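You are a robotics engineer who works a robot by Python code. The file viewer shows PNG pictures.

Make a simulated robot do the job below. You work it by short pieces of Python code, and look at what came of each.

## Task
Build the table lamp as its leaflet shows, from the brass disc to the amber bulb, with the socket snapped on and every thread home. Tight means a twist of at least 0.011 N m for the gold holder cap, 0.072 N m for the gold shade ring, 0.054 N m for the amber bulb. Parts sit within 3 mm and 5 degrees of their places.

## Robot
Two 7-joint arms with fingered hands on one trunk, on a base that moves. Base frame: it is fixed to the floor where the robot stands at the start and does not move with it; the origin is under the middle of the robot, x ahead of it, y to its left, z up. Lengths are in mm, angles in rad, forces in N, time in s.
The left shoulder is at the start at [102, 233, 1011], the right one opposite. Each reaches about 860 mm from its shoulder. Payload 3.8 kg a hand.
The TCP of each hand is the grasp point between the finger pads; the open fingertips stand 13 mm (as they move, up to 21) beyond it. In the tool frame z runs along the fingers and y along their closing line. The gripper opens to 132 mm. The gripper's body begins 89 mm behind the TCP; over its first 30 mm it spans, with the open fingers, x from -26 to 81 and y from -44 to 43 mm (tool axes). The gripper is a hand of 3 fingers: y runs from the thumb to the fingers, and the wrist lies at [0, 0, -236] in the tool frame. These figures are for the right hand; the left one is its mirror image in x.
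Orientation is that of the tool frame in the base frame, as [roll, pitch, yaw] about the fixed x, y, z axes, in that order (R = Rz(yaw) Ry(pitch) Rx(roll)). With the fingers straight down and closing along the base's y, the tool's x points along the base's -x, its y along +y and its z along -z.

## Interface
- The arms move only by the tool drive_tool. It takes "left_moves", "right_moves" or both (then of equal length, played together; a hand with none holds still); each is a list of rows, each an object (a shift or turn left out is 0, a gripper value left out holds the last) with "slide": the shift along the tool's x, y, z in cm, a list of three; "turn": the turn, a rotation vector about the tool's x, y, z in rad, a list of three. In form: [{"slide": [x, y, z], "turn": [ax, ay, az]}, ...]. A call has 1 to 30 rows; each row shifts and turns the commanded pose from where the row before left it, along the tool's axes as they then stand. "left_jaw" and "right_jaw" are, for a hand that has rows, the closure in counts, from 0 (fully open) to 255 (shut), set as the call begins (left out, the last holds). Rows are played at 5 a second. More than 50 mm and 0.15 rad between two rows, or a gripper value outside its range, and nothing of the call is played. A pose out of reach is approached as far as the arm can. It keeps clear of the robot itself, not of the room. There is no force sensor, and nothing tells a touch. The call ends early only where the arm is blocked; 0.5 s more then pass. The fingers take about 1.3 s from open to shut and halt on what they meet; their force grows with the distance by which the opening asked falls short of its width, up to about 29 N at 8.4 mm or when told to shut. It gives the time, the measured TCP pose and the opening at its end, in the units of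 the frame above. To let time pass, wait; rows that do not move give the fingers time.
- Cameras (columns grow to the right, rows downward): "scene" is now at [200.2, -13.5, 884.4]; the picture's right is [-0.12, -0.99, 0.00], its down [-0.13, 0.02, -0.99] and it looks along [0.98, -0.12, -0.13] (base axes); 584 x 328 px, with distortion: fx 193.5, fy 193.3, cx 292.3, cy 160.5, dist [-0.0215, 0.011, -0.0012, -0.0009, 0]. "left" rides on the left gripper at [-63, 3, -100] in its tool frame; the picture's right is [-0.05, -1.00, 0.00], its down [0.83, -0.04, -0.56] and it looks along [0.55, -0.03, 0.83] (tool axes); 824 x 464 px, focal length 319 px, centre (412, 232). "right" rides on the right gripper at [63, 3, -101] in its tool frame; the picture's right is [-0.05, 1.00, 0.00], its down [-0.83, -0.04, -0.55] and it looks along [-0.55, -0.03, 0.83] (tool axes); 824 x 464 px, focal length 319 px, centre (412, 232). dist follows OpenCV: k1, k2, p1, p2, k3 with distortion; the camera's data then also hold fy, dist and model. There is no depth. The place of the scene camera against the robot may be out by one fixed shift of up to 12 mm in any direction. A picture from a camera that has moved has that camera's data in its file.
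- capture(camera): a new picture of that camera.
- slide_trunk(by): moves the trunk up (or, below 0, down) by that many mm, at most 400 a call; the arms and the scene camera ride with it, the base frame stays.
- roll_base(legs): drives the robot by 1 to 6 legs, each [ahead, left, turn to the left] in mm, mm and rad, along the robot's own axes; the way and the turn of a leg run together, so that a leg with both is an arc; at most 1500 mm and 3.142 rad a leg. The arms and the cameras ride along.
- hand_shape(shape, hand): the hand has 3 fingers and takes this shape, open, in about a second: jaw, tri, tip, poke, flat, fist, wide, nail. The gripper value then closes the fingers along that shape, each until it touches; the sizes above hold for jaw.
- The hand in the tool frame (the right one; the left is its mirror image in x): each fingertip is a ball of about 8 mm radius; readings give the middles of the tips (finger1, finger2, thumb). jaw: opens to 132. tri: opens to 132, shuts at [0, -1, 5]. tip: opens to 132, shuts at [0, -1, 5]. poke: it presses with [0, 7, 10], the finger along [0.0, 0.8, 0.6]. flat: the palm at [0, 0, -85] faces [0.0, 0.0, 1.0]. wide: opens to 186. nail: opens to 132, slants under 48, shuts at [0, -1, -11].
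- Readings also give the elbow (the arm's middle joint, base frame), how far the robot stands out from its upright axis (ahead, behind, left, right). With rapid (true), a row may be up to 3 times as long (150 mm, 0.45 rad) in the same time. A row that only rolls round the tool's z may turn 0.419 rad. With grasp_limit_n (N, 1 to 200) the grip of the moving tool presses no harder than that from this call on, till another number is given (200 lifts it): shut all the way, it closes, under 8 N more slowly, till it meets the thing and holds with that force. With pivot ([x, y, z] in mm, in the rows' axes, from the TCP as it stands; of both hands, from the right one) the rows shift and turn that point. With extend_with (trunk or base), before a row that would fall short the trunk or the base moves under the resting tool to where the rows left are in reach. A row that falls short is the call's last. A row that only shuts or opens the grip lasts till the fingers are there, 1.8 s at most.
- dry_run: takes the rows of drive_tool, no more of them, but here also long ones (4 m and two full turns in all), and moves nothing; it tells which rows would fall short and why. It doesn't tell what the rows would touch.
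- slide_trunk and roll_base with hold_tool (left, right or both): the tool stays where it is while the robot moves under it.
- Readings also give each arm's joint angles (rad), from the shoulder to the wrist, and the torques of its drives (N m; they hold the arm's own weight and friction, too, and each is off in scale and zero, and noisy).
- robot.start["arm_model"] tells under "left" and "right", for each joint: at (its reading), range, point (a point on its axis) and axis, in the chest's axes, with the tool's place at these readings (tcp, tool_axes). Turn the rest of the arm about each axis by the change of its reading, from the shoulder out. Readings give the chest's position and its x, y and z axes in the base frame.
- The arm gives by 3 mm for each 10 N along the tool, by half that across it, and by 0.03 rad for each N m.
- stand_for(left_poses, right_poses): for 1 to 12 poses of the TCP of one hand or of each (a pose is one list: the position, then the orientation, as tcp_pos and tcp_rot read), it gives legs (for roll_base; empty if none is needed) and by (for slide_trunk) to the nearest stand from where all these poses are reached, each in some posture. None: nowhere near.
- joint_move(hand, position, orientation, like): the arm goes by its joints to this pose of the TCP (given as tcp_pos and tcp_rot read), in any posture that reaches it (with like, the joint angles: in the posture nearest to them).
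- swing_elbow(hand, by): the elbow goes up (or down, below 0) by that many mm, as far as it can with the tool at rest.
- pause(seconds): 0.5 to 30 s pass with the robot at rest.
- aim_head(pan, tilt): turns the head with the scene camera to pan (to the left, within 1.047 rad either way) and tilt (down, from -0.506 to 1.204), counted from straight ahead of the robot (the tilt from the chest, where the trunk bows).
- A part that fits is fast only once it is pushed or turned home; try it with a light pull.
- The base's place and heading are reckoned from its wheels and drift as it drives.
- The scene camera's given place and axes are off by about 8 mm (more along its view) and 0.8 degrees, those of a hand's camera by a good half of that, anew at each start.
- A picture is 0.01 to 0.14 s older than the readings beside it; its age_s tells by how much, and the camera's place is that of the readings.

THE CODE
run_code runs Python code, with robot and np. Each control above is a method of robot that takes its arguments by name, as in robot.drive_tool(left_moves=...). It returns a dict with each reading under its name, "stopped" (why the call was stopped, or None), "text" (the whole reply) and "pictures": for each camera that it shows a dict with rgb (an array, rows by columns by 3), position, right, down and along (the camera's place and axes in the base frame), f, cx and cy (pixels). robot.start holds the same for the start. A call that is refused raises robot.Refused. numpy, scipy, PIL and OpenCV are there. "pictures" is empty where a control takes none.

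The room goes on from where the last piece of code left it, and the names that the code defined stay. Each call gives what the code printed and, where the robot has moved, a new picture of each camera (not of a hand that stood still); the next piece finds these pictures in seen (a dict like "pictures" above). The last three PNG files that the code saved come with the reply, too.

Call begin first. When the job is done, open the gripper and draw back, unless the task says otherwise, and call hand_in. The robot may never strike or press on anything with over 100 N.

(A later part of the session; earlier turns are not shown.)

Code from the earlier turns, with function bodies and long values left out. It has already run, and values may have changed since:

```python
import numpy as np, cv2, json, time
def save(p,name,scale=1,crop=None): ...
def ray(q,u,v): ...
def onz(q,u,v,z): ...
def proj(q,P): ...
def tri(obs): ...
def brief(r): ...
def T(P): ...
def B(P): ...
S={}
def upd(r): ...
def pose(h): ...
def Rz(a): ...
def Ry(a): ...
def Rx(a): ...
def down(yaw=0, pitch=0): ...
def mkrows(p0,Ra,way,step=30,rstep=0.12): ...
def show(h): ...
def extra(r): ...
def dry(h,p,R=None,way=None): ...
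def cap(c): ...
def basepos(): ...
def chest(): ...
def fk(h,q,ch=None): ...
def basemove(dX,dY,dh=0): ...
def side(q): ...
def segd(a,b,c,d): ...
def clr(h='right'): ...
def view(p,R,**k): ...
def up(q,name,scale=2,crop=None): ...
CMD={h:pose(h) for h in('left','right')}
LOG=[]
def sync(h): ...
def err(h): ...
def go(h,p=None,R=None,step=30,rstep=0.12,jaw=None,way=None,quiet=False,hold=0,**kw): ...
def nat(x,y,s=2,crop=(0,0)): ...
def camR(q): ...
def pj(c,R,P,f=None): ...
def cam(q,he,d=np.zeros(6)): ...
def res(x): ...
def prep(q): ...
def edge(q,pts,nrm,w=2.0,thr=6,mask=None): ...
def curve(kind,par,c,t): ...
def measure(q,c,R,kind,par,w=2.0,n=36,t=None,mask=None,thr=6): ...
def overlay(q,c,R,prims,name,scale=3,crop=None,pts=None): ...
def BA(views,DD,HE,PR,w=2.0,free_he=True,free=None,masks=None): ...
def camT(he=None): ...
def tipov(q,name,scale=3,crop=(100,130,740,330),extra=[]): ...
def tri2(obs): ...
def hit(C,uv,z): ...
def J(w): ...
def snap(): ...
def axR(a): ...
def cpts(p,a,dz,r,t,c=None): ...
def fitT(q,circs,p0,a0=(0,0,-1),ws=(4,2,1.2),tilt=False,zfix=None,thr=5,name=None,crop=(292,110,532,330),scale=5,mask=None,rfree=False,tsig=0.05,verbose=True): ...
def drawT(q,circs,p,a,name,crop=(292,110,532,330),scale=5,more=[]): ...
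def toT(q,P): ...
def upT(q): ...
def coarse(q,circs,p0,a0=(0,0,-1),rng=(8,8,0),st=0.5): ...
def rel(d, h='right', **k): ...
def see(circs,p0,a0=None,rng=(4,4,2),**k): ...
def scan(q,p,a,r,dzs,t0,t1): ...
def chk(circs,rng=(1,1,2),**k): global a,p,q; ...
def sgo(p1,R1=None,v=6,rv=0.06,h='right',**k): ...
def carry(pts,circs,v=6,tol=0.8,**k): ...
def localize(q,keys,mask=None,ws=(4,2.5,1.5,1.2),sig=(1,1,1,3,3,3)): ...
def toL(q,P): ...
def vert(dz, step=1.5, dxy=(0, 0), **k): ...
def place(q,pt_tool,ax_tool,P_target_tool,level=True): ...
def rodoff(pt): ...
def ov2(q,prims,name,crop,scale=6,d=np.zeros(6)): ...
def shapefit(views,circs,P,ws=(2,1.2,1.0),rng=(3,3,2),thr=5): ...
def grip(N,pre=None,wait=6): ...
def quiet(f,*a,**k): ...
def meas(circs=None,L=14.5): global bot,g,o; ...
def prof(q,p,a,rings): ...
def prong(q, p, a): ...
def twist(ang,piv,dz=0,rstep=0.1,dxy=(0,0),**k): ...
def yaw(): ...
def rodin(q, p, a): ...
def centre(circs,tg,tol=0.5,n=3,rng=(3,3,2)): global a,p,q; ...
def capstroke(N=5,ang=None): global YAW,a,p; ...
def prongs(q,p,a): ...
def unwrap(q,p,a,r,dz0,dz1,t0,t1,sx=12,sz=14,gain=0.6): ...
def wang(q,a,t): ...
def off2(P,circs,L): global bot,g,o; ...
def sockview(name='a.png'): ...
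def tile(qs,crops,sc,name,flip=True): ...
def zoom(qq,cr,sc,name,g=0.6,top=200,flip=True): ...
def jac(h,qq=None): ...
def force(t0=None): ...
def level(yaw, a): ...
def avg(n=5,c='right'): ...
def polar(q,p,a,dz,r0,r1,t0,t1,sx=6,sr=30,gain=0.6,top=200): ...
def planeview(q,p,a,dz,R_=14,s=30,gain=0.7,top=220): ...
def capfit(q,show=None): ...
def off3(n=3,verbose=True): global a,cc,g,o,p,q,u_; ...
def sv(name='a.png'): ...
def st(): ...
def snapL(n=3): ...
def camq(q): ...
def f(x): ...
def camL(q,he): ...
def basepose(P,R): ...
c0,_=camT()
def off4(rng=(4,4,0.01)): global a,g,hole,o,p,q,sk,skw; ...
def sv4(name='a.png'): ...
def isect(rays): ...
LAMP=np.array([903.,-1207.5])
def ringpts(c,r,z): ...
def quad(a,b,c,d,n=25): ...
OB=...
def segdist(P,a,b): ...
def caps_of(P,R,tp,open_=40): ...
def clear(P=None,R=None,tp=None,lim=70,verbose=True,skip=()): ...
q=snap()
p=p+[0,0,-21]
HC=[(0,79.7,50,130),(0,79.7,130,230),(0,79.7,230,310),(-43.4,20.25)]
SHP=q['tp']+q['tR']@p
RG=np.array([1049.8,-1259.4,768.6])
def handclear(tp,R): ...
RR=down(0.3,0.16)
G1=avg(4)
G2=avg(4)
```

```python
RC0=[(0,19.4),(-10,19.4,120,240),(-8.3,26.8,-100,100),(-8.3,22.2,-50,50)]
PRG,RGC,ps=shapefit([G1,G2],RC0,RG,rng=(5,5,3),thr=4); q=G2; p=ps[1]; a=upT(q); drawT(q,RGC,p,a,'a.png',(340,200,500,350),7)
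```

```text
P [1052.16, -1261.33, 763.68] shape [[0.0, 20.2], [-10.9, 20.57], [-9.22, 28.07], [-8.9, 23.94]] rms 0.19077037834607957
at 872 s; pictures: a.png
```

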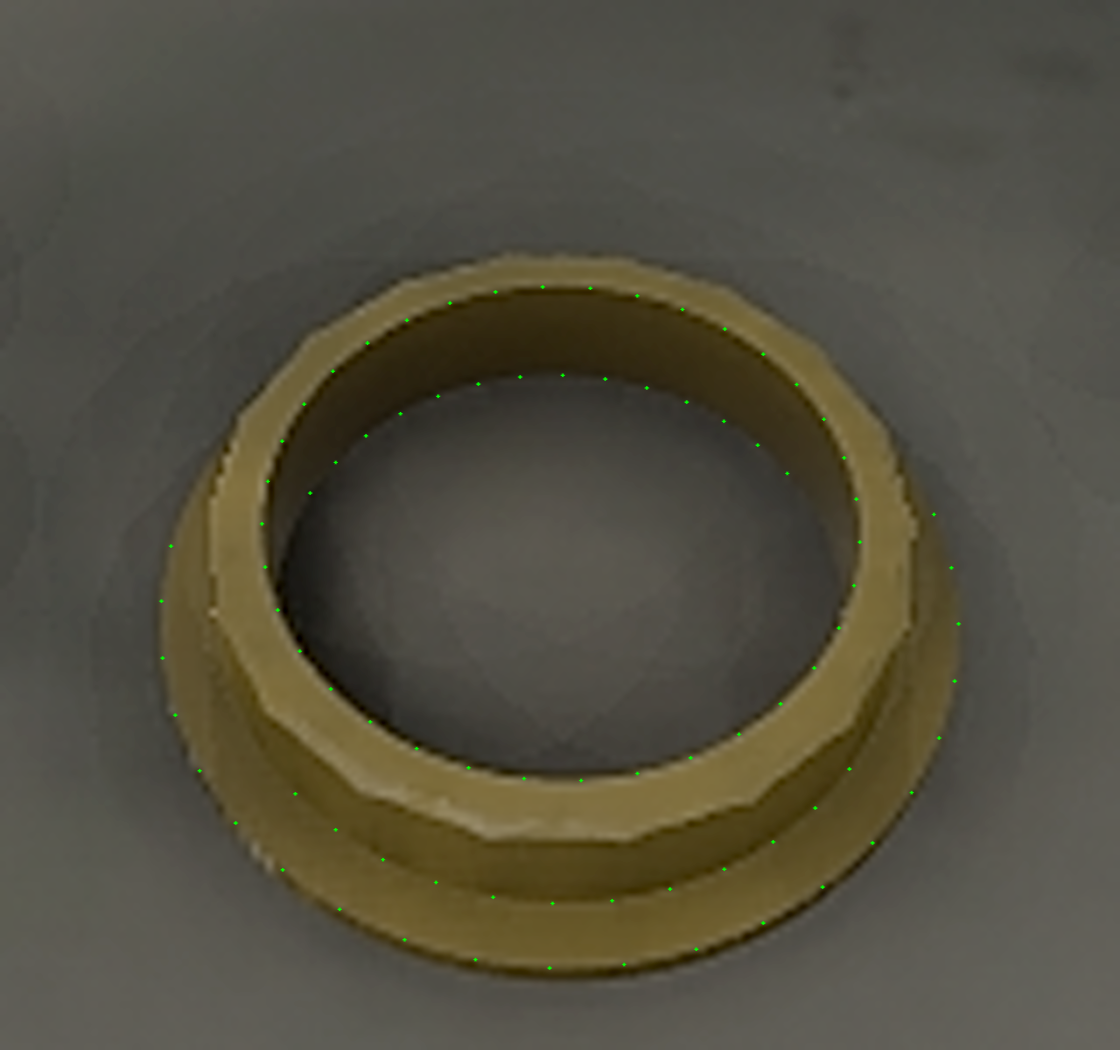

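```python
RGC=[(0,19.4),(-10.5,19.6,120,240),(-8.85,26.96,-100,100),(-8.55,23.0,-50,50)]
go('right',jaw=J(64),quiet=True)
p=c0+(p-c0)*19.4/20.2; q,p,a=see(RGC,p,rng=(2,2,2),thr=4)
sgo(CMD['right'][0]+q['tR']@(p-np.array([0,1,10.])),v=4,quiet=True); p=np.array([0,1,10.]); centre(RGC,np.array([0,1,10.]),n=1); clear()
for i in range(8):
    vert(-1.3,quiet=True,hold=1); q=snap(); p=p-[0,0,1.3]; a=upT(q); p=coarse(q,RGC,p,a,(1,1,2)); p,a=fitT(q,RGC,p,a,ws=(2,1.2),thr=4,verbose=False)
    dz=pose('right')[0][2]-CMD['right'][0][2]; print('z %.1f dz %.1f'%(q['tp'][2],dz),p,'w',q['tp']+q['tR']@p,S['right_joint torques'])
    if dz>2 or p[2]<2.5: break
drawT(q,RGC,p,a,'a.png',(290,170,530,350),5); clear()
```

```text
fit p [4.99, -2.74, 25.61] axis [-0.155, -0.001, -0.988] r  [(0, 60, 0.18), (1, 21, 0.29), (2, 34, 0.23), (3, 18, 0.16)]
  world [ 1049.  -1262.4   769.1]
  centred [-0.26, 1.87, 10.27]
   E [  730.9 -1235.5  1105.9] W [ 1012.3 -1275.9  1013.2] f2/gasket 40 upper/3light 42 f1/stem 44 cam/stem 49 fore/stem 58 handY/stem 69 hand/stem 70
z 778.3 dz -0.6 [-0.1  1.9  9.8] w [ 1048.6 -1262.3   768.6] [11.03, 12.77, 2.99, -0.82, 0.01, 0.29, 0.04]
z 776.9 dz -0.7 [-0.5  2.2  7.4] w [ 1047.2 -1262.9   769.7] [11.87, 12.8, 2.79, -0.72, -0.01, 0.22, 0.07]
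z 776.7 dz 0.4 [-0.3  2.   7.2] w [ 1047.1 -1262.9   769.7] [10.98, 11.7, 2.83, -0.84, 0.07, 0.1, 0.03]
z 777.2 dz 2.2 [-0.5  1.5  6.8] w [ 1048.6 -1262.5   770.5] [10.34, 10.79, 2.38, -0.74, -0.05, 0.04, 0.0]
   E [  731.7 -1231.9  1102.5] W [ 1012.2 -1276.6  1009.3] upper/3light 39 f2/gasket 41 f1/stem 44 cam/stem 49 fore/stem 55 handY/stem 69 hand/stem 70
at 877 s; pictures: scene, right, a.png
```

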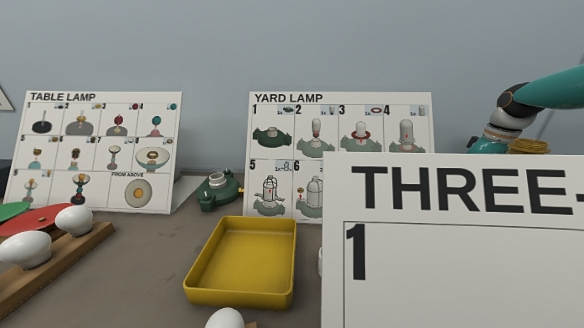

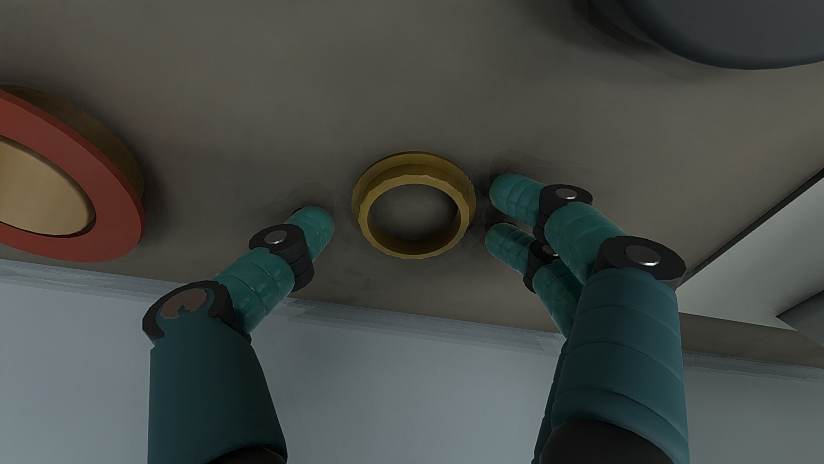

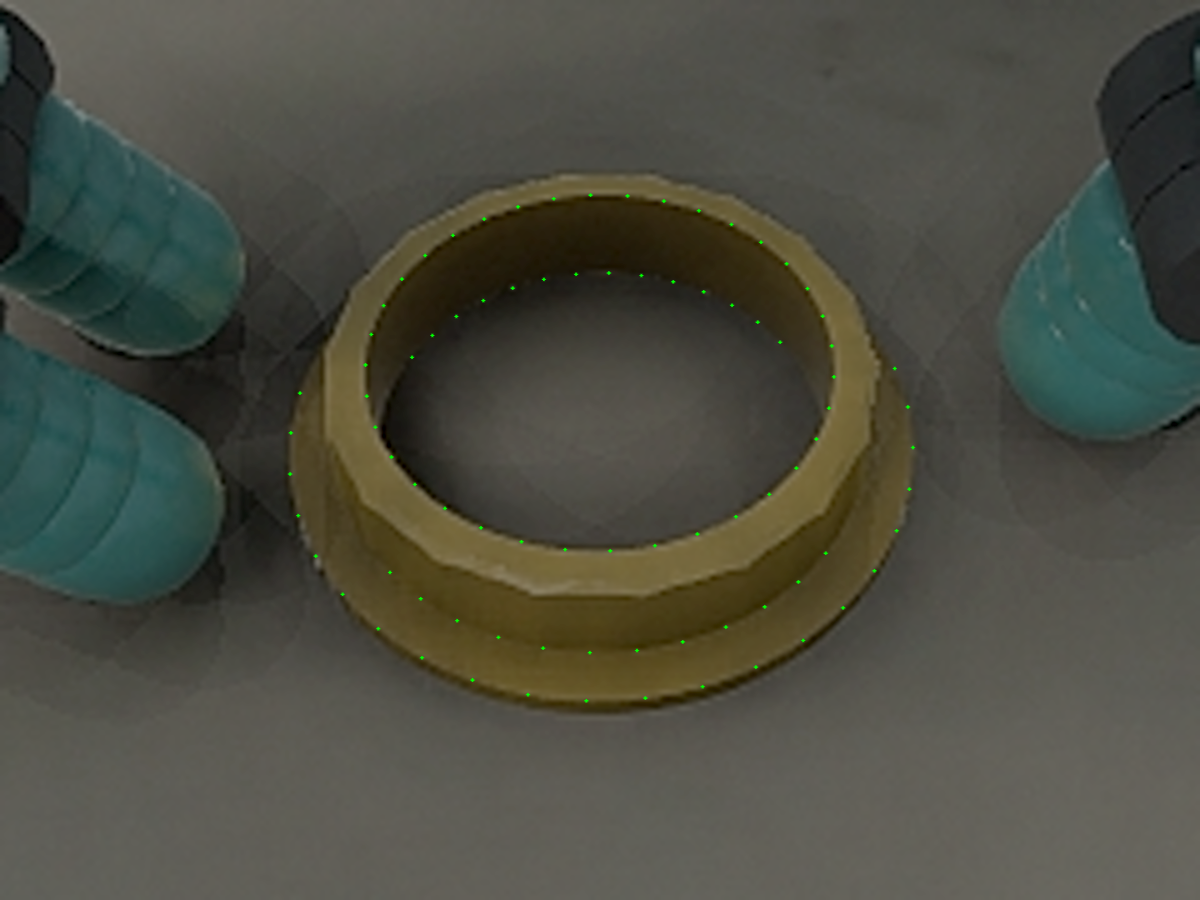

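```python
vert(1.5,quiet=True,hold=1); grip(5,pre=54); 
def rchk(rng=(1.5,1.5,2),show=None):
    global q,p,a
    q=avg(3); p=coarse(q,RGC,p,a,rng); p,a=fitT(q,RGC,p,a,ws=(2,1.2),tilt=True,thr=4,verbose=False)
    print('  t=%.1f w=%.1f'%(S['time_s'],S['right_grip_width']),'p',np.round(p,2).tolist(),'a',np.round(a,3).tolist(),'tilt',np.round((a-upT(q))[:2],3).tolist(),'world',q['tp']+q['tR']@p,'dz %.1f'%(pose('right')[0][2]-CMD['right'][0][2]))
    if show: drawT(q,RGC,p,a,show,(290,170,530,350),5)
RGC=[(0,19.4),(-10.5,19.6,130,230),(-8.85,26.96,-45,55),(-8.55,23.0,-40,45)]
rchk(show='a.png')
```

```text
grip 39.2 [[12.2, 28.9, 4.9], [-11.9, 28.6, 5.9], [-0.4, -27.1, 4.6]]
  t=881.6 w=39.2 p [0.12, 2.12, 7.14] a [-0.154, 0.011, -0.988] tilt [-0.0, 0.012] world [ 1046.7 -1261.8   769.9] dz 0.5
at 882 s; pictures: scene, right, a.png
```

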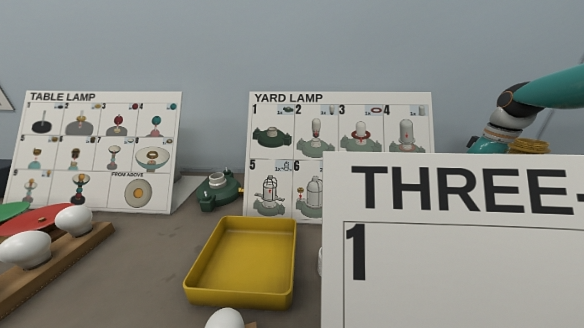

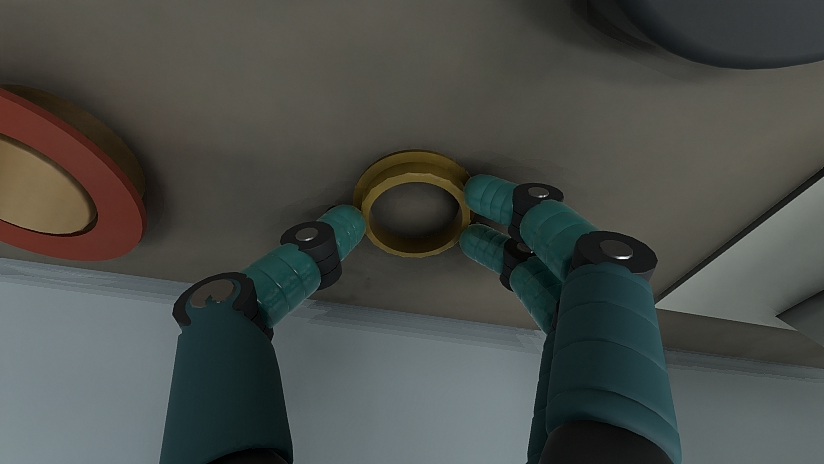

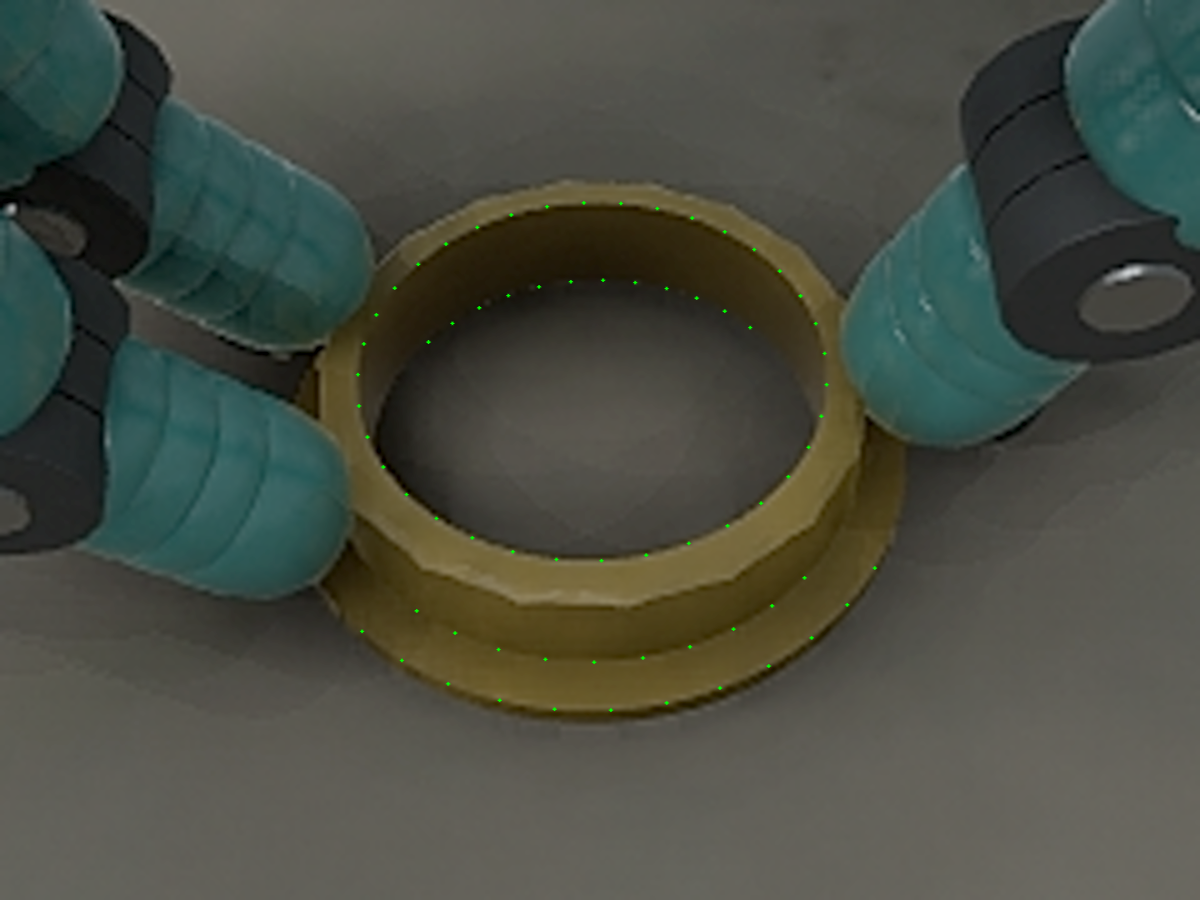

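```python
vert(3.5,step=1,quiet=True,hold=1); rchk()
z=CMD['right'][0][2]
for P_ in ([1025,-1282],[1000,-1305],[975,-1325]):
    if S['right_grip_width']<35: print('lost'); break
    sgo(P_+[z],v=5,quiet=True); rchk(); clear()
drawT(q,RGC,p,a,'a.png',(290,170,530,350),5);
```

```text
t=882.7 w=39.2 p [0.19, 2.21, 7.2] a [-0.179, 0.016, -0.984] tilt [-0.024, 0.017] world [ 1046.5 -1265.1   772.6] dz -0.3
  t=884.9 w=39.2 p [0.18, 2.2, 7.24] a [-0.18, 0.017, -0.984] tilt [-0.023, 0.019] world [ 1025.8 -1279.8   772.8] dz -0.0
   E [  711.4 -1267.7  1115.6] W [  991.2 -1293.6  1013.4] f1/stem 35 f2/gasket 40 upper/3light 45 cam/stem 55 handY/stem 55 hand/stem 62 fore/stem 66 fore/3light 69
  t=887.6 w=39.2 p [0.2, 2.22, 7.24] a [-0.183, 0.015, -0.983] tilt [-0.025, 0.016] world [ 1002.6 -1303.6   772.8] dz -0.0
   E [  691.8 -1294.5  1130. ] W [  966.1 -1317.4  1013.3] f1/stem 27 f2/gasket 30 handY/stem 51 upper/3light 55 cam/shade 62 hand/stem 64
  t=890.3 w=39.5 p [0.12, 1.45, 7.25] a [-0.183, -0.015, -0.983] tilt [-0.03, -0.015] world [  976.2 -1321.7   771. ] dz -1.8
   E [  672.4 -1315.7  1142. ] W [  940.9 -1335.3  1012. ] f1/stem 21 f2/gasket 39 handY/stem 50 cam/shade 53 hand/stem 67 upper/3light 69
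at 890 s; pictures: scene, right, a.png
```

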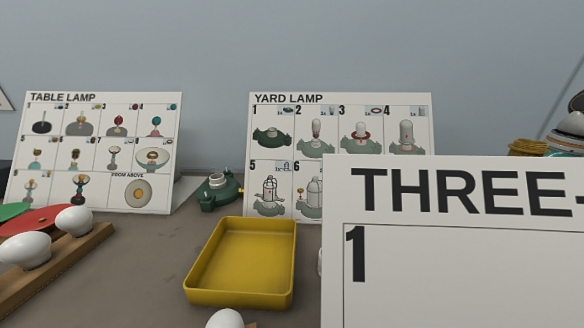

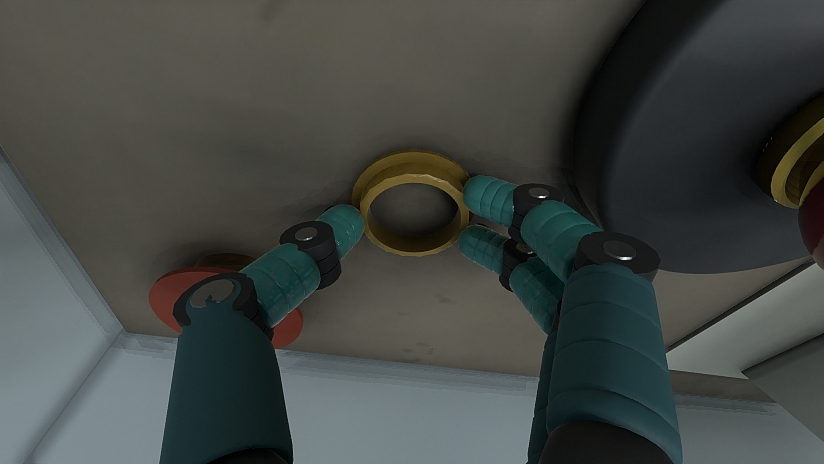

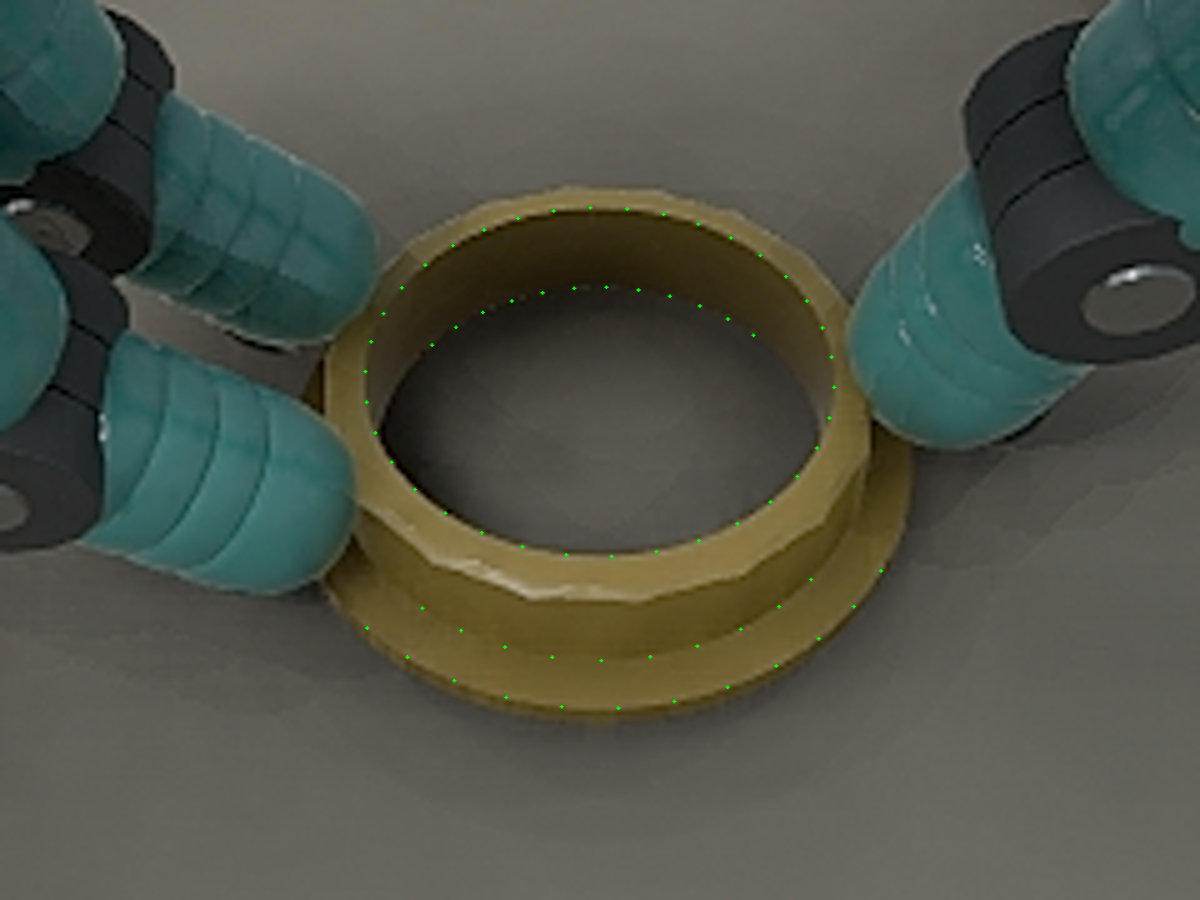

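```python
twist(0.75,[p[0],p[1],p[2]],rstep=0.07,quiet=True); rchk(); clear(); print(S['right_joint angles'])
vert(-3,step=1,quiet=True,hold=1); rchk()
go('right',jaw=J(64),grasp_limit_n=200,quiet=True,hold=2); rchk(rng=(3,3,3)); RW=q['tp']+q['tR']@p
vert(12,step=3,quiet=True); sgo(RW+[0,0,16],down(1.05),v=4,rv=0.04,quiet=True); clear()
q=snap(); p=toT(q,RW); a=upT(q); centre(RGC,np.array([0,1.3,11.]),n=2)
for i in range(8):
    vert(-1.3,quiet=True,hold=1); p=p-[0,0,1]; rchk(); dz=pose('right')[0][2]-CMD['right'][0][2]
    if dz>2 or p[2]<2.5: break
drawT(q,RGC,p,a,'a.png',(290,170,530,350),5); print(S['right_fingertips'])
```

```text
t=892.9 w=38.9 p [0.19, 1.94, 7.27] a [-0.161, -0.009, -0.987] tilt [-0.002, -0.01] world [  975.  -1322.9   771.9] dz -0.9
   E [  686.1 -1297.2  1115.9] W [  959.9 -1358.8  1012.9] f1/stem 28 f2/gasket 31 upper/3light 43 f1/shade 54 cam/wallY 60 fore/3light 66 handY/stem 69
[0.801, 1.344, -0.99, 0.74, 1.937, -1.14, -2.806]
  t=893.8 w=38.9 p [0.19, 1.95, 7.3] a [-0.156, -0.007, -0.988] tilt [0.003, -0.006] world [  977.3 -1323.1   770.7] dz 0.9
  t=895.4 w=63.5 p [0.31, 0.72, 7.34] a [-0.152, 0.002, -0.988] tilt [0.006, 0.0] world [  976.9 -1324.3   768.9] dz -0.8
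   E [  698.6 -1282.1  1123.7] W [  976.  -1325.1  1020.8] f1/stem 19 f2/gasket 19 upper/3light 50 f1/shade 52 handY/stem 60
  centred [-0.46, 1.2, 11.07]
  t=900.5 w=63.5 p [-0.68, 0.99, 9.82] a [0.004, -0.002, -1.0] tilt [0.005, -0.001] world [  977.  -1323.7   768.5] dz -1.7
  t=901.0 w=63.5 p [-0.66, 0.86, 7.86] a [0.003, -0.003, -1.0] tilt [0.003, -0.003] world [  977.1 -1325.3   769.7] dz -1.1
  t=901.5 w=63.5 p [-0.63, 0.89, 7.6] a [0.003, -0.006, -1.0] tilt [0.003, -0.005] world [  977.  -1325.3   770.1] dz 0.3
  t=902.0 w=63.5 p [-0.24, 1.8, 6.07] a [0.005, 0.0, -1.0] tilt [0.006, 0.001] world [  977.4 -1324.2   769.9] dz -0.1
  t=902.5 w=63.5 p [0.79, 1.41, 4.87] a [0.002, -0.004, -1.0] tilt [0.002, -0.003] world [  978.3 -1323.1   770.2] dz 0.3
  t=903.0 w=63.5 p [0.64, 1.29, 4.8] a [0.005, -0.003, -1.0] tilt [0.005, -0.005] world [  978.3 -1323.    770.1] dz 1.4
  t=903.6 w=63.5 p [0.61, 1.17, 4.53] a [0.004, 0.002, -1.0] tilt [0.006, 0.0] world [  978.3 -1323.1   770.2] dz 2.5
[[11.2, 40.9, 4.5], [-12.3, 40.0, 5.3], [-0.3, -40.7, 4.4]]
at 904 s; pictures: scene, right, a.png
```

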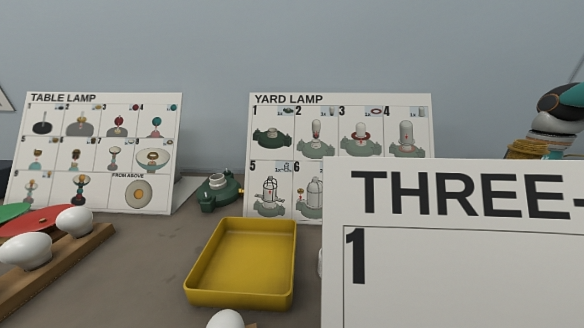

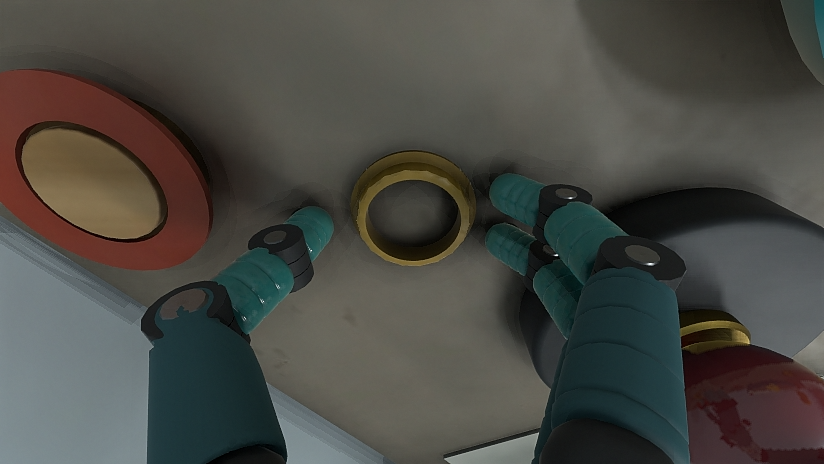

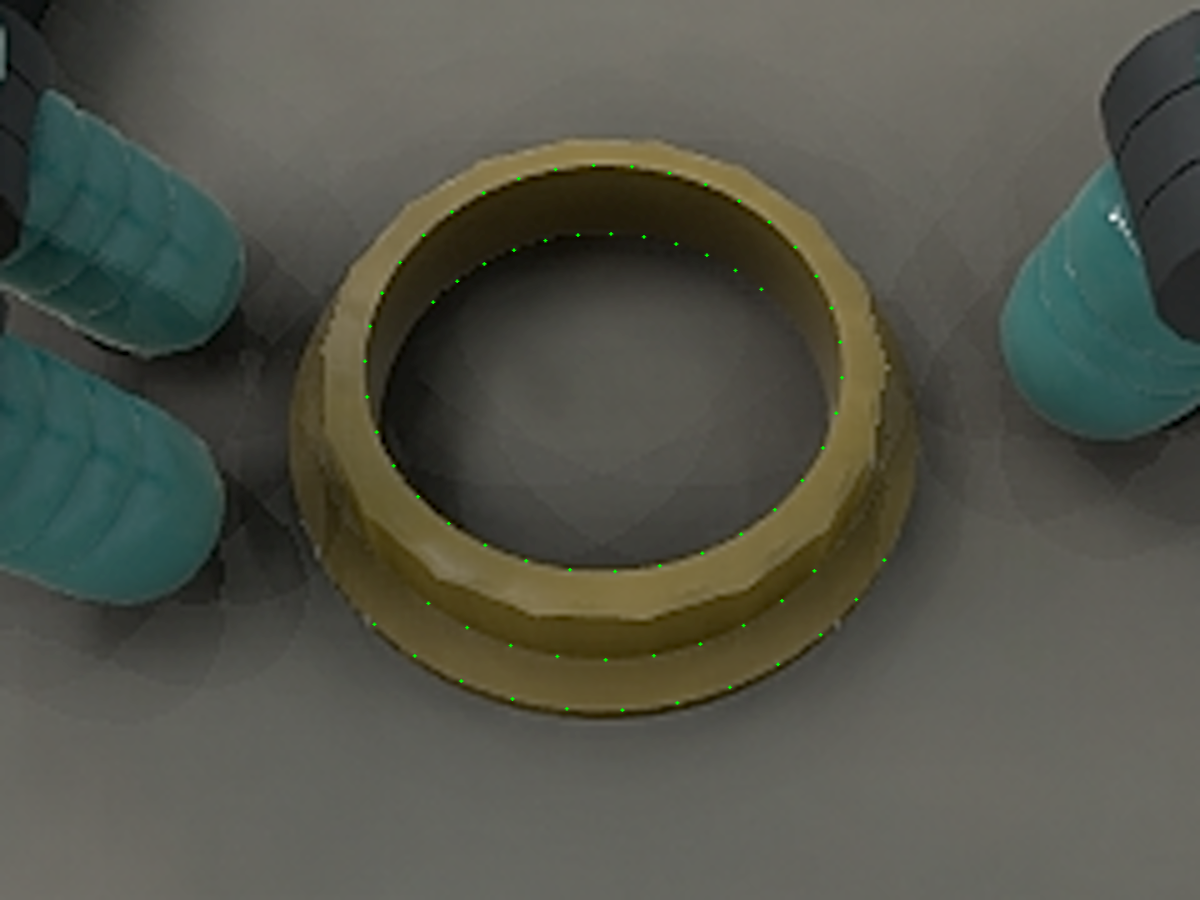

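```python
vert(1.2,quiet=True,hold=1); grip(5,pre=54); rchk()
vert(5,step=1.5,quiet=True,hold=1); rchk(); z0=p[2]
for P_,yw in [([965,-1330,800],1.05),([950,-1335,835],0.9),([870,-1335,838],0.7),([800,-1280,838],0.2),([775,-1200,825],-0.9),([752,-1120,800],-1.57)]:
    if S['right_grip_width']<35 or abs(p[2]-z0)>1: print('lost or creeping'); break
    sgo(P_,down(yw),v=8,rv=0.08,quiet=True); rchk(); m=clear()
    if m<15: break
up(q,'a.png',1.5)
```

```text
grip 40.5 [[11.7, 30.0, 4.7], [-12.2, 29.8, 4.8], [0.2, -27.1, 4.0]]
  t=908.0 w=40.5 p [0.77, 2.72, 4.48] a [0.003, 0.008, -1.0] tilt [0.005, 0.007] world [  974.8 -1322.8   769.7] dz 0.8
  t=909.4 w=40.5 p [0.84, 2.73, 4.4] a [0.003, 0.01, -1.0] tilt [0.002, 0.013] world [  974.5 -1322.7   774. ] dz 0.0
  t=910.9 w=40.5 p [0.7, 2.78, 4.62] a [0.009, 0.013, -1.0] tilt [0.008, 0.016] world [  962.3 -1330.    795.4] dz 0.0
   E [  685.3 -1299.9  1139.4] W [  964.1 -1330.1  1035.8] f1/stem 32 f2/gasket 40 f1/shade 49 handY/stem 59 upper/3light 64 cam/wallY 69
  t=912.9 w=40.5 p [0.88, 2.76, 4.33] a [0.006, 0.012, -1.0] tilt [0.005, 0.006] world [  947.9 -1335.    829.2] dz -1.5
   E [  667.9 -1318.8  1167.5] W [  949.7 -1335.9  1069.2] f1/shade 46 f1/stem 48 handY/stem 59 f2/gasket 66
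  t=916.5 w=40.5 p [0.85, 2.78, 4.36] a [0.007, 0.013, -1.0] tilt [0.006, 0.014] world [  868.3 -1334.    833.3] dz -0.3
   E [  616.7 -1351.4  1230.5] W [  871.  -1335.1  1074. ] f1/shade 15 f2/shade 25 f1/stem 54 handY/stem 62 hand/stem 66
  t=920.4 w=40.5 p [0.9, 2.73, 4.28] a [0.002, 0.011, -1.0] tilt [0.003, 0.013] world [  799.1 -1278.6   833.5] dz -0.2
   E [  589.  -1354.5  1271.8] W [  799.8 -1280.1  1073.3] f1/shade 17 f2/shade 24 f1/stem 54 hand/stem 60 handY/stem 62
  t=925.3 w=40.5 p [0.84, 2.77, 4.38] a [0.004, 0.012, -1.0] tilt [0.009, 0.012] world [  777.4 -1198.1   820.5] dz -0.1
   E [  602.6 -1353.9  1252. ] W [  774.5 -1200.9  1061.2] f1/stem 38 f2/shade 48 handY/stem 53 hand/stem 62 f1/shade 68
  t=929.3 w=40.5 p [0.79, 2.79, 4.46] a [0.005, 0.011, -1.0] tilt [0.005, 0.011] world [  755.2 -1119.8   794. ] dz -1.5
   E [  637.7 -1345.7  1197.7] W [  753.3 -1122.1  1036.3] fore/3light 50 wrist/3light 63 hand/3light 63 f1/stem 65
at 929 s; pictures: scene, right, a.png
```

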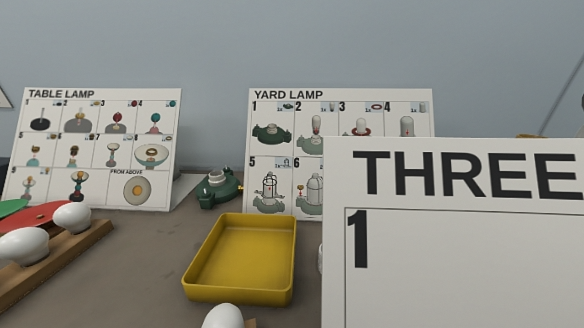

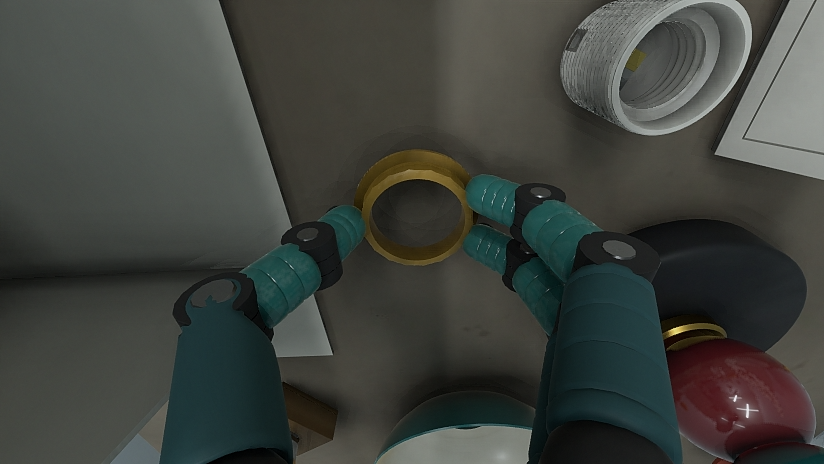

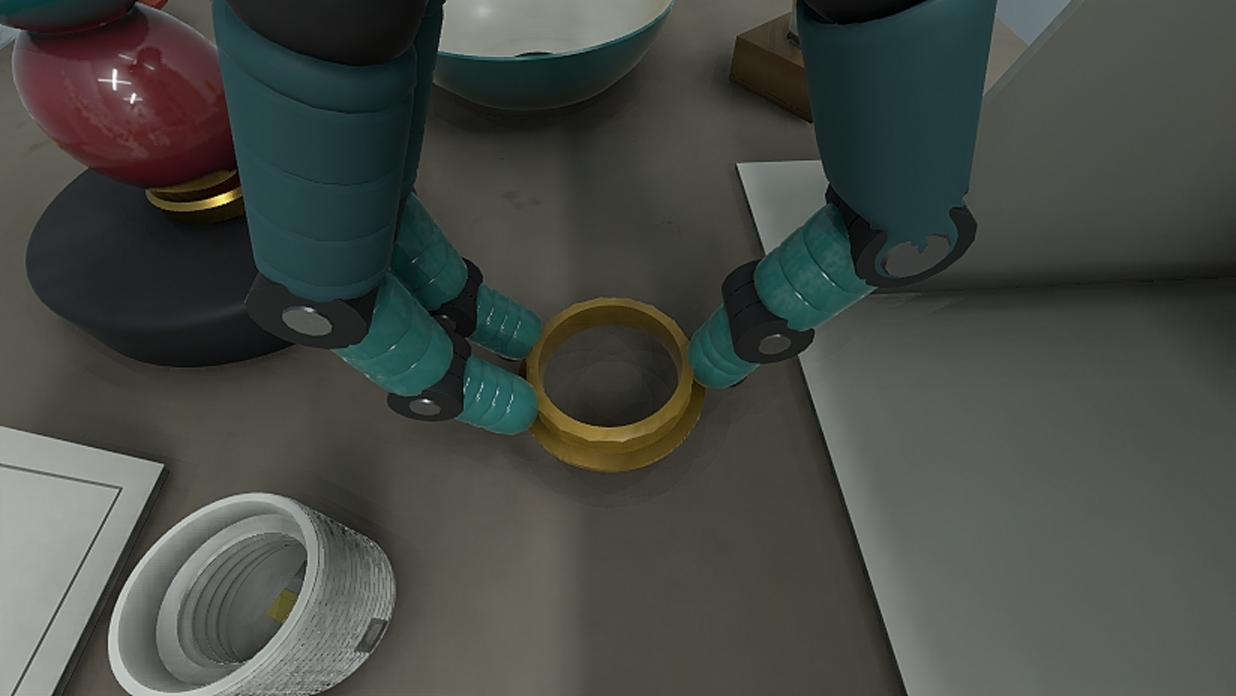

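```python
sgo([750,-1113,779],v=5,quiet=True)
for i in range(6):
    vert(-1.3,quiet=True,hold=1); rchk(); dz=pose('right')[0][2]-CMD['right'][0][2]
    if dz>1.5: break
go('right',jaw=J(66),grasp_limit_n=200,quiet=True,hold=2); vert(7,step=2,quiet=True); p=p+[0,0,5]; rchk(rng=(3,3,3)); RW=q['tp']+q['tR']@p
RV=[]
for ang in (0.6,-0.6,-0.6,-0.6):
    twist(ang,[p[0],p[1],0],rstep=0.12,quiet=True,hold=1); q=avg(3); a=upT(q); p=coarse(q,RGC,toT(q,RW),a,(2,2,1)); p,a=fitT(q,RGC,p,a,ws=(2,1.2),thr=4); q['fit']=(p,a); RV.append(q); clear(lim=40)
A=np.vstack([np.c_[np.eye(3),-(v['tR']@(v['fit'][0]-c0))] for v in RV]); b=np.concatenate([v['tp']+v['tR']@v['fit'][0] for v in RV])
x=np.linalg.lstsq(A,b,rcond=None)[0]; print(np.round(x,3).tolist(),np.round(A@x-b,2).tolist())
```

```text
t=931.7 w=40.5 p [0.94, 2.8, 4.25] a [0.001, 0.015, -1.0] tilt [0.001, 0.014] world [  754.  -1112.2   772.8] dz -0.6
  t=932.1 w=40.5 p [0.81, 2.81, 4.46] a [0.003, 0.012, -1.0] tilt [0.003, 0.011] world [  754.3 -1112.6   770.2] dz -1.7
  t=932.6 w=40.4 p [0.85, 2.64, 4.34] a [0.003, 0.006, -1.0] tilt [0.003, 0.003] world [  754.3 -1113.1   770.2] dz -0.6
  t=933.1 w=40.9 p [0.81, 2.49, 4.34] a [0.005, 0.009, -1.0] tilt [0.006, 0.006] world [  754.7 -1113.2   770.2] dz 0.7
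  t=933.6 w=40.8 p [0.82, 2.54, 4.24] a [0.004, 0.008, -1.0] tilt [0.007, 0.003] world [  754.6 -1113.2   770.2] dz 1.9
  t=936.8 w=67.0 p [-0.15, 4.0, 9.16] a [0.006, -0.001, -1.0] tilt [0.005, 0.001] world [  755.8 -1113.9   769.6] dz -0.7
  fit p [0.43, 4.55, 8.35] axis [-0.0, 0.002, -1.0] r  [(0, 60, 0.19), (1, 18, 0.34), (2, 18, 0.29), (3, 14, 0.28)]
   E [  643.9 -1342.8  1180.2] W [  751.  -1117.8  1015. ] fore/3light 39
  fit p [0.43, 3.5, 8.42] axis [-0.001, 0.001, -1.0] r  [(0, 60, 0.2), (1, 15, 0.41), (2, 18, 0.18), (3, 14, 0.27)]
   E [  643.2 -1343.6  1175. ] W [  751.2 -1115.   1015.4] fore/3light 38
  fit p [1.28, 4.19, 9.02] axis [-0.001, -0.001, -1.0] r  [(0, 60, 0.16), (1, 17, 0.29), (2, 18, 0.18), (3, 12, 0.24)]
   E [  641.3 -1342.4  1171.1] W [  750.1 -1112.7  1013.7] fore/3light 35
  fit p [1.56, 4.54, 9.08] axis [-0.002, -0.001, -1.0] r  [(0, 60, 0.2), (1, 14, 0.36), (2, 17, 0.18), (3, 16, 0.3)]
   E [  639.9 -1343.4  1165.1] W [  750.9 -1111.1  1013.1] fore/3light 34
[754.211, -1113.912, 768.493, 0.011] [0.47, 0.13, 0.34, -0.14, 0.64, 0.22, -0.58, -0.21, -0.16, 0.25, -0.56, -0.41]
at 942 s; pictures: scene, right
```

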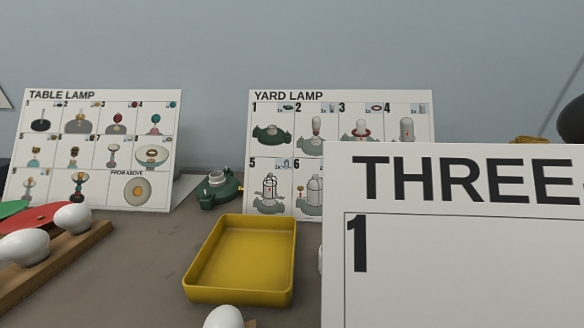

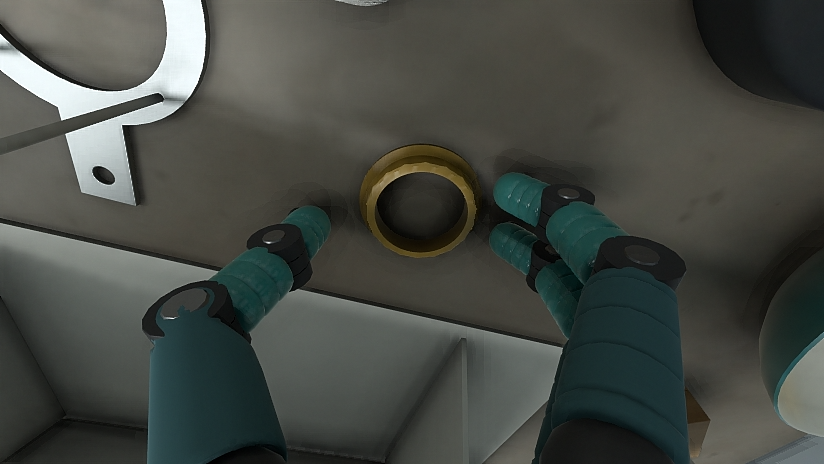

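```python
RGW=x[:3].copy(); RGC=[(dz*1.01,r*1.01,*rest) for dz,r,*rest in RGC]
vert(15,step=5,quiet=True)
for P_,yw in [([765,-1120,870],-2.7),([775,-1140,990],-2.2),([790,-1250,1000],-0.6),([792.6,-1349.6,930],0.785)]:
    go('right',P_,down(yw),step=18,rstep=0.13,quiet=True); m=clear(lim=55)
    if m<20: raise Exception('tight')
upd(robot.hand_shape(shape='wide',hand='right')); upd(robot.pause(seconds=0.5))
sgo(SHP+[0,0,50],v=10,quiet=True); q,p,a=see(HC,toT(snap(),SHP),rng=(5,5,3)); PW=q['tp']+q['tR']@p; clear(skip=('shade',))
sgo(PW+[0,0,10],v=7,quiet=True); q=snap(); p=toT(q,PW); a=upT(q); centre(HC,np.array([-0.5,0,10.]),tol=1.0,n=1)
sgo(CMD['right'][0]+[0,0,-21],v=4,quiet=True); p=p+[0,0,-21]; centre(HC,np.array([-0.7,0,-11.3]),tol=0.7,n=3)
go('right',jaw=22,quiet=True,hold=2); grip(9); chk(HC,rng=(2,2,3))
vert(6,step=1.5,quiet=True); chk(HC,rng=(2,2,3)); vert(8,step=2,quiet=True); chk(HC,rng=(2,2,3))
```

```text
E [  619.9 -1347.9  1234. ] W [  764.9 -1122.2  1102. ] 
   E [  570.9 -1344.   1309.3] W [  774.  -1142.7  1221.8] 
   E [  524.5 -1346.   1333.6] W [  791.1 -1252.7  1235.6] 
   E [  535.  -1356.5  1314.9] W [  793.6 -1350.7  1165.1] 
  fit p [-0.38, 1.15, 47.74] axis [0.005, -0.001, -1.0] r  [(0, 15, 0.19), (1, 18, 0.19), (2, 15, 0.24), (3, 60, 0.16)]
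  world [  792.6 -1350.7   802.1]
   E [  570.2 -1358.   1284.3] W [  793.7 -1349.5  1086. ] f1/bulb 46 f2/wallY 48 cam/wallY 62
  centred [-0.04, 0.63, 9.04]
  centred [-0.3, -0.47, -11.51]
  grip 159.6 [[11.8, 88.1, -3.2], [-12.3, 87.4, -3.1], [-0.6, -88.0, -4.4]]
  t=964.7 w=159.6 z=792.6 [-0.55, 0.04, -10.58] [0.006, -0.003, -1.0] [[11.8, 88.1, -3.2], [-12.3, 87.4, -3.1], [-0.6, -88.0, -4.4]]
  t=965.8 w=159.2 z=796.4 [-0.55, 0.01, -10.03] [0.015, -0.005, -1.0] [[11.8, 88.1, -3.2], [-11.9, 87.4, -2.7], [-0.6, -88.0, -4.4]]
  t=966.9 w=159.2 z=806.1 [-0.62, 0.01, -10.04] [0.014, -0.005, -1.0] [[11.8, 88.1, -3.2], [-11.9, 87.4, -2.7], [-0.6, -88.0, -4.4]]
at 967 s; pictures: scene, right
```

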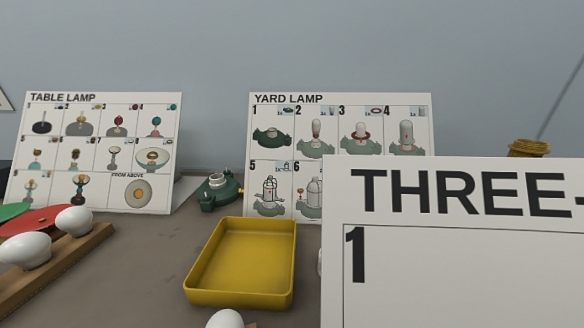

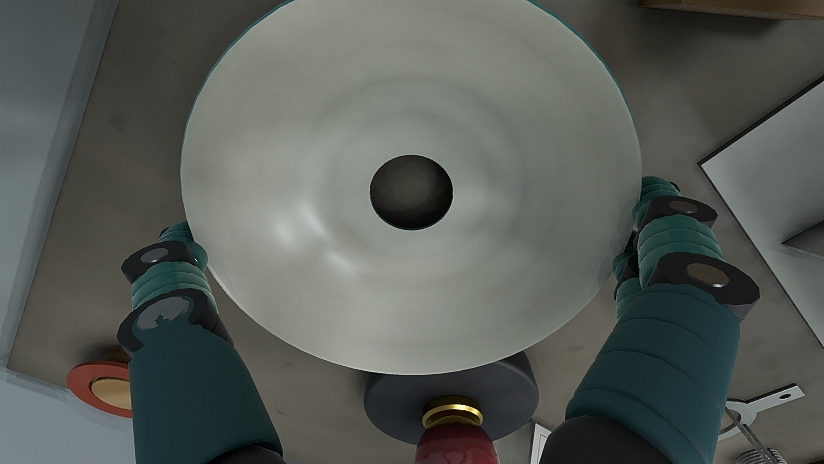

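```python
for P_,yw in [([792,-1350,910],0.785),([792,-1350,1015],0.785),([903,-1209,1015],0.0),([903,-1209,997],0.0)]:
    sgo(P_,down(yw),v=11,rv=0.08,quiet=True); chk(HC,rng=(2,2,2))
    if abs(p[2]+10)>2 or abs(a[0])>0.1: raise Exception('moved in hand')
SK=np.array([902.5,-1209.5,953.7]); rays=[]
off4(); sv4('a.png'); rays=[(q['tp']+q['tR']@c0,skw.copy())]
for i in range(2):
    twist(-0.78,[hole[0],hole[1],0],rstep=0.07,quiet=True,hold=1); off4(); rays.append((q['tp']+q['tR']@c0,skw.copy())); sv4('bc'[i]+'.png')
SKX=isect(rays)
```

```text
t=970.4 w=158.4 z=909.2 [-0.65, -0.12, -9.78] [-0.002, -0.002, -1.0] [[12.3, 87.6, -2.9], [-11.9, 87.4, -2.7], [-0.6, -88.0, -4.4]]
  t=973.8 w=159.6 z=1013.8 [-0.68, -0.06, -9.74] [-0.018, -0.003, -1.0] [[11.9, 87.3, -4.3], [-11.9, 87.4, -2.7], [-0.6, -88.0, -4.4]]
  t=979.4 w=157.6 z=1012.9 [-0.78, -0.0, -9.28] [0.018, -0.001, -1.0] [[11.8, 88.7, -3.3], [-11.9, 87.4, -2.7], [-0.6, -88.0, -4.4]]
  t=980.5 w=157.6 z=995.8 [-0.77, -0.04, -9.21] [0.02, -0.001, -1.0] [[11.8, 88.7, -3.3], [-11.9, 87.4, -2.7], [-0.6, -88.0, -4.4]]
  t=980.5 off [3.22, -1.67] hole above socket top 7.9 socket w [  901.5 -1212.4   953.7] p [-0.79, -0.05, -9.22] tilt [0.019, -0.004] w 157.6 dz -1.2
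  t=983.5 off [1.05, -4.19] hole above socket top 7.6 socket w [  902.3 -1211.5   953.7] p [-0.74, 0.27, -9.47] tilt [-0.008, -0.005] w 158.7 dz -1.8
  t=986.2 off [-0.71, -1.97] hole above socket top 8.7 socket w [  903.1 -1211.    953.7] p [-0.73, -0.22, -9.53] tilt [-0.01, 0.001] w 159.7 dz -0.7
[  903.  -1212.5   950.7] [0.13, 0.19, 0.06]
at 986 s; pictures: scene, right, a.png, b.png, c.png
```

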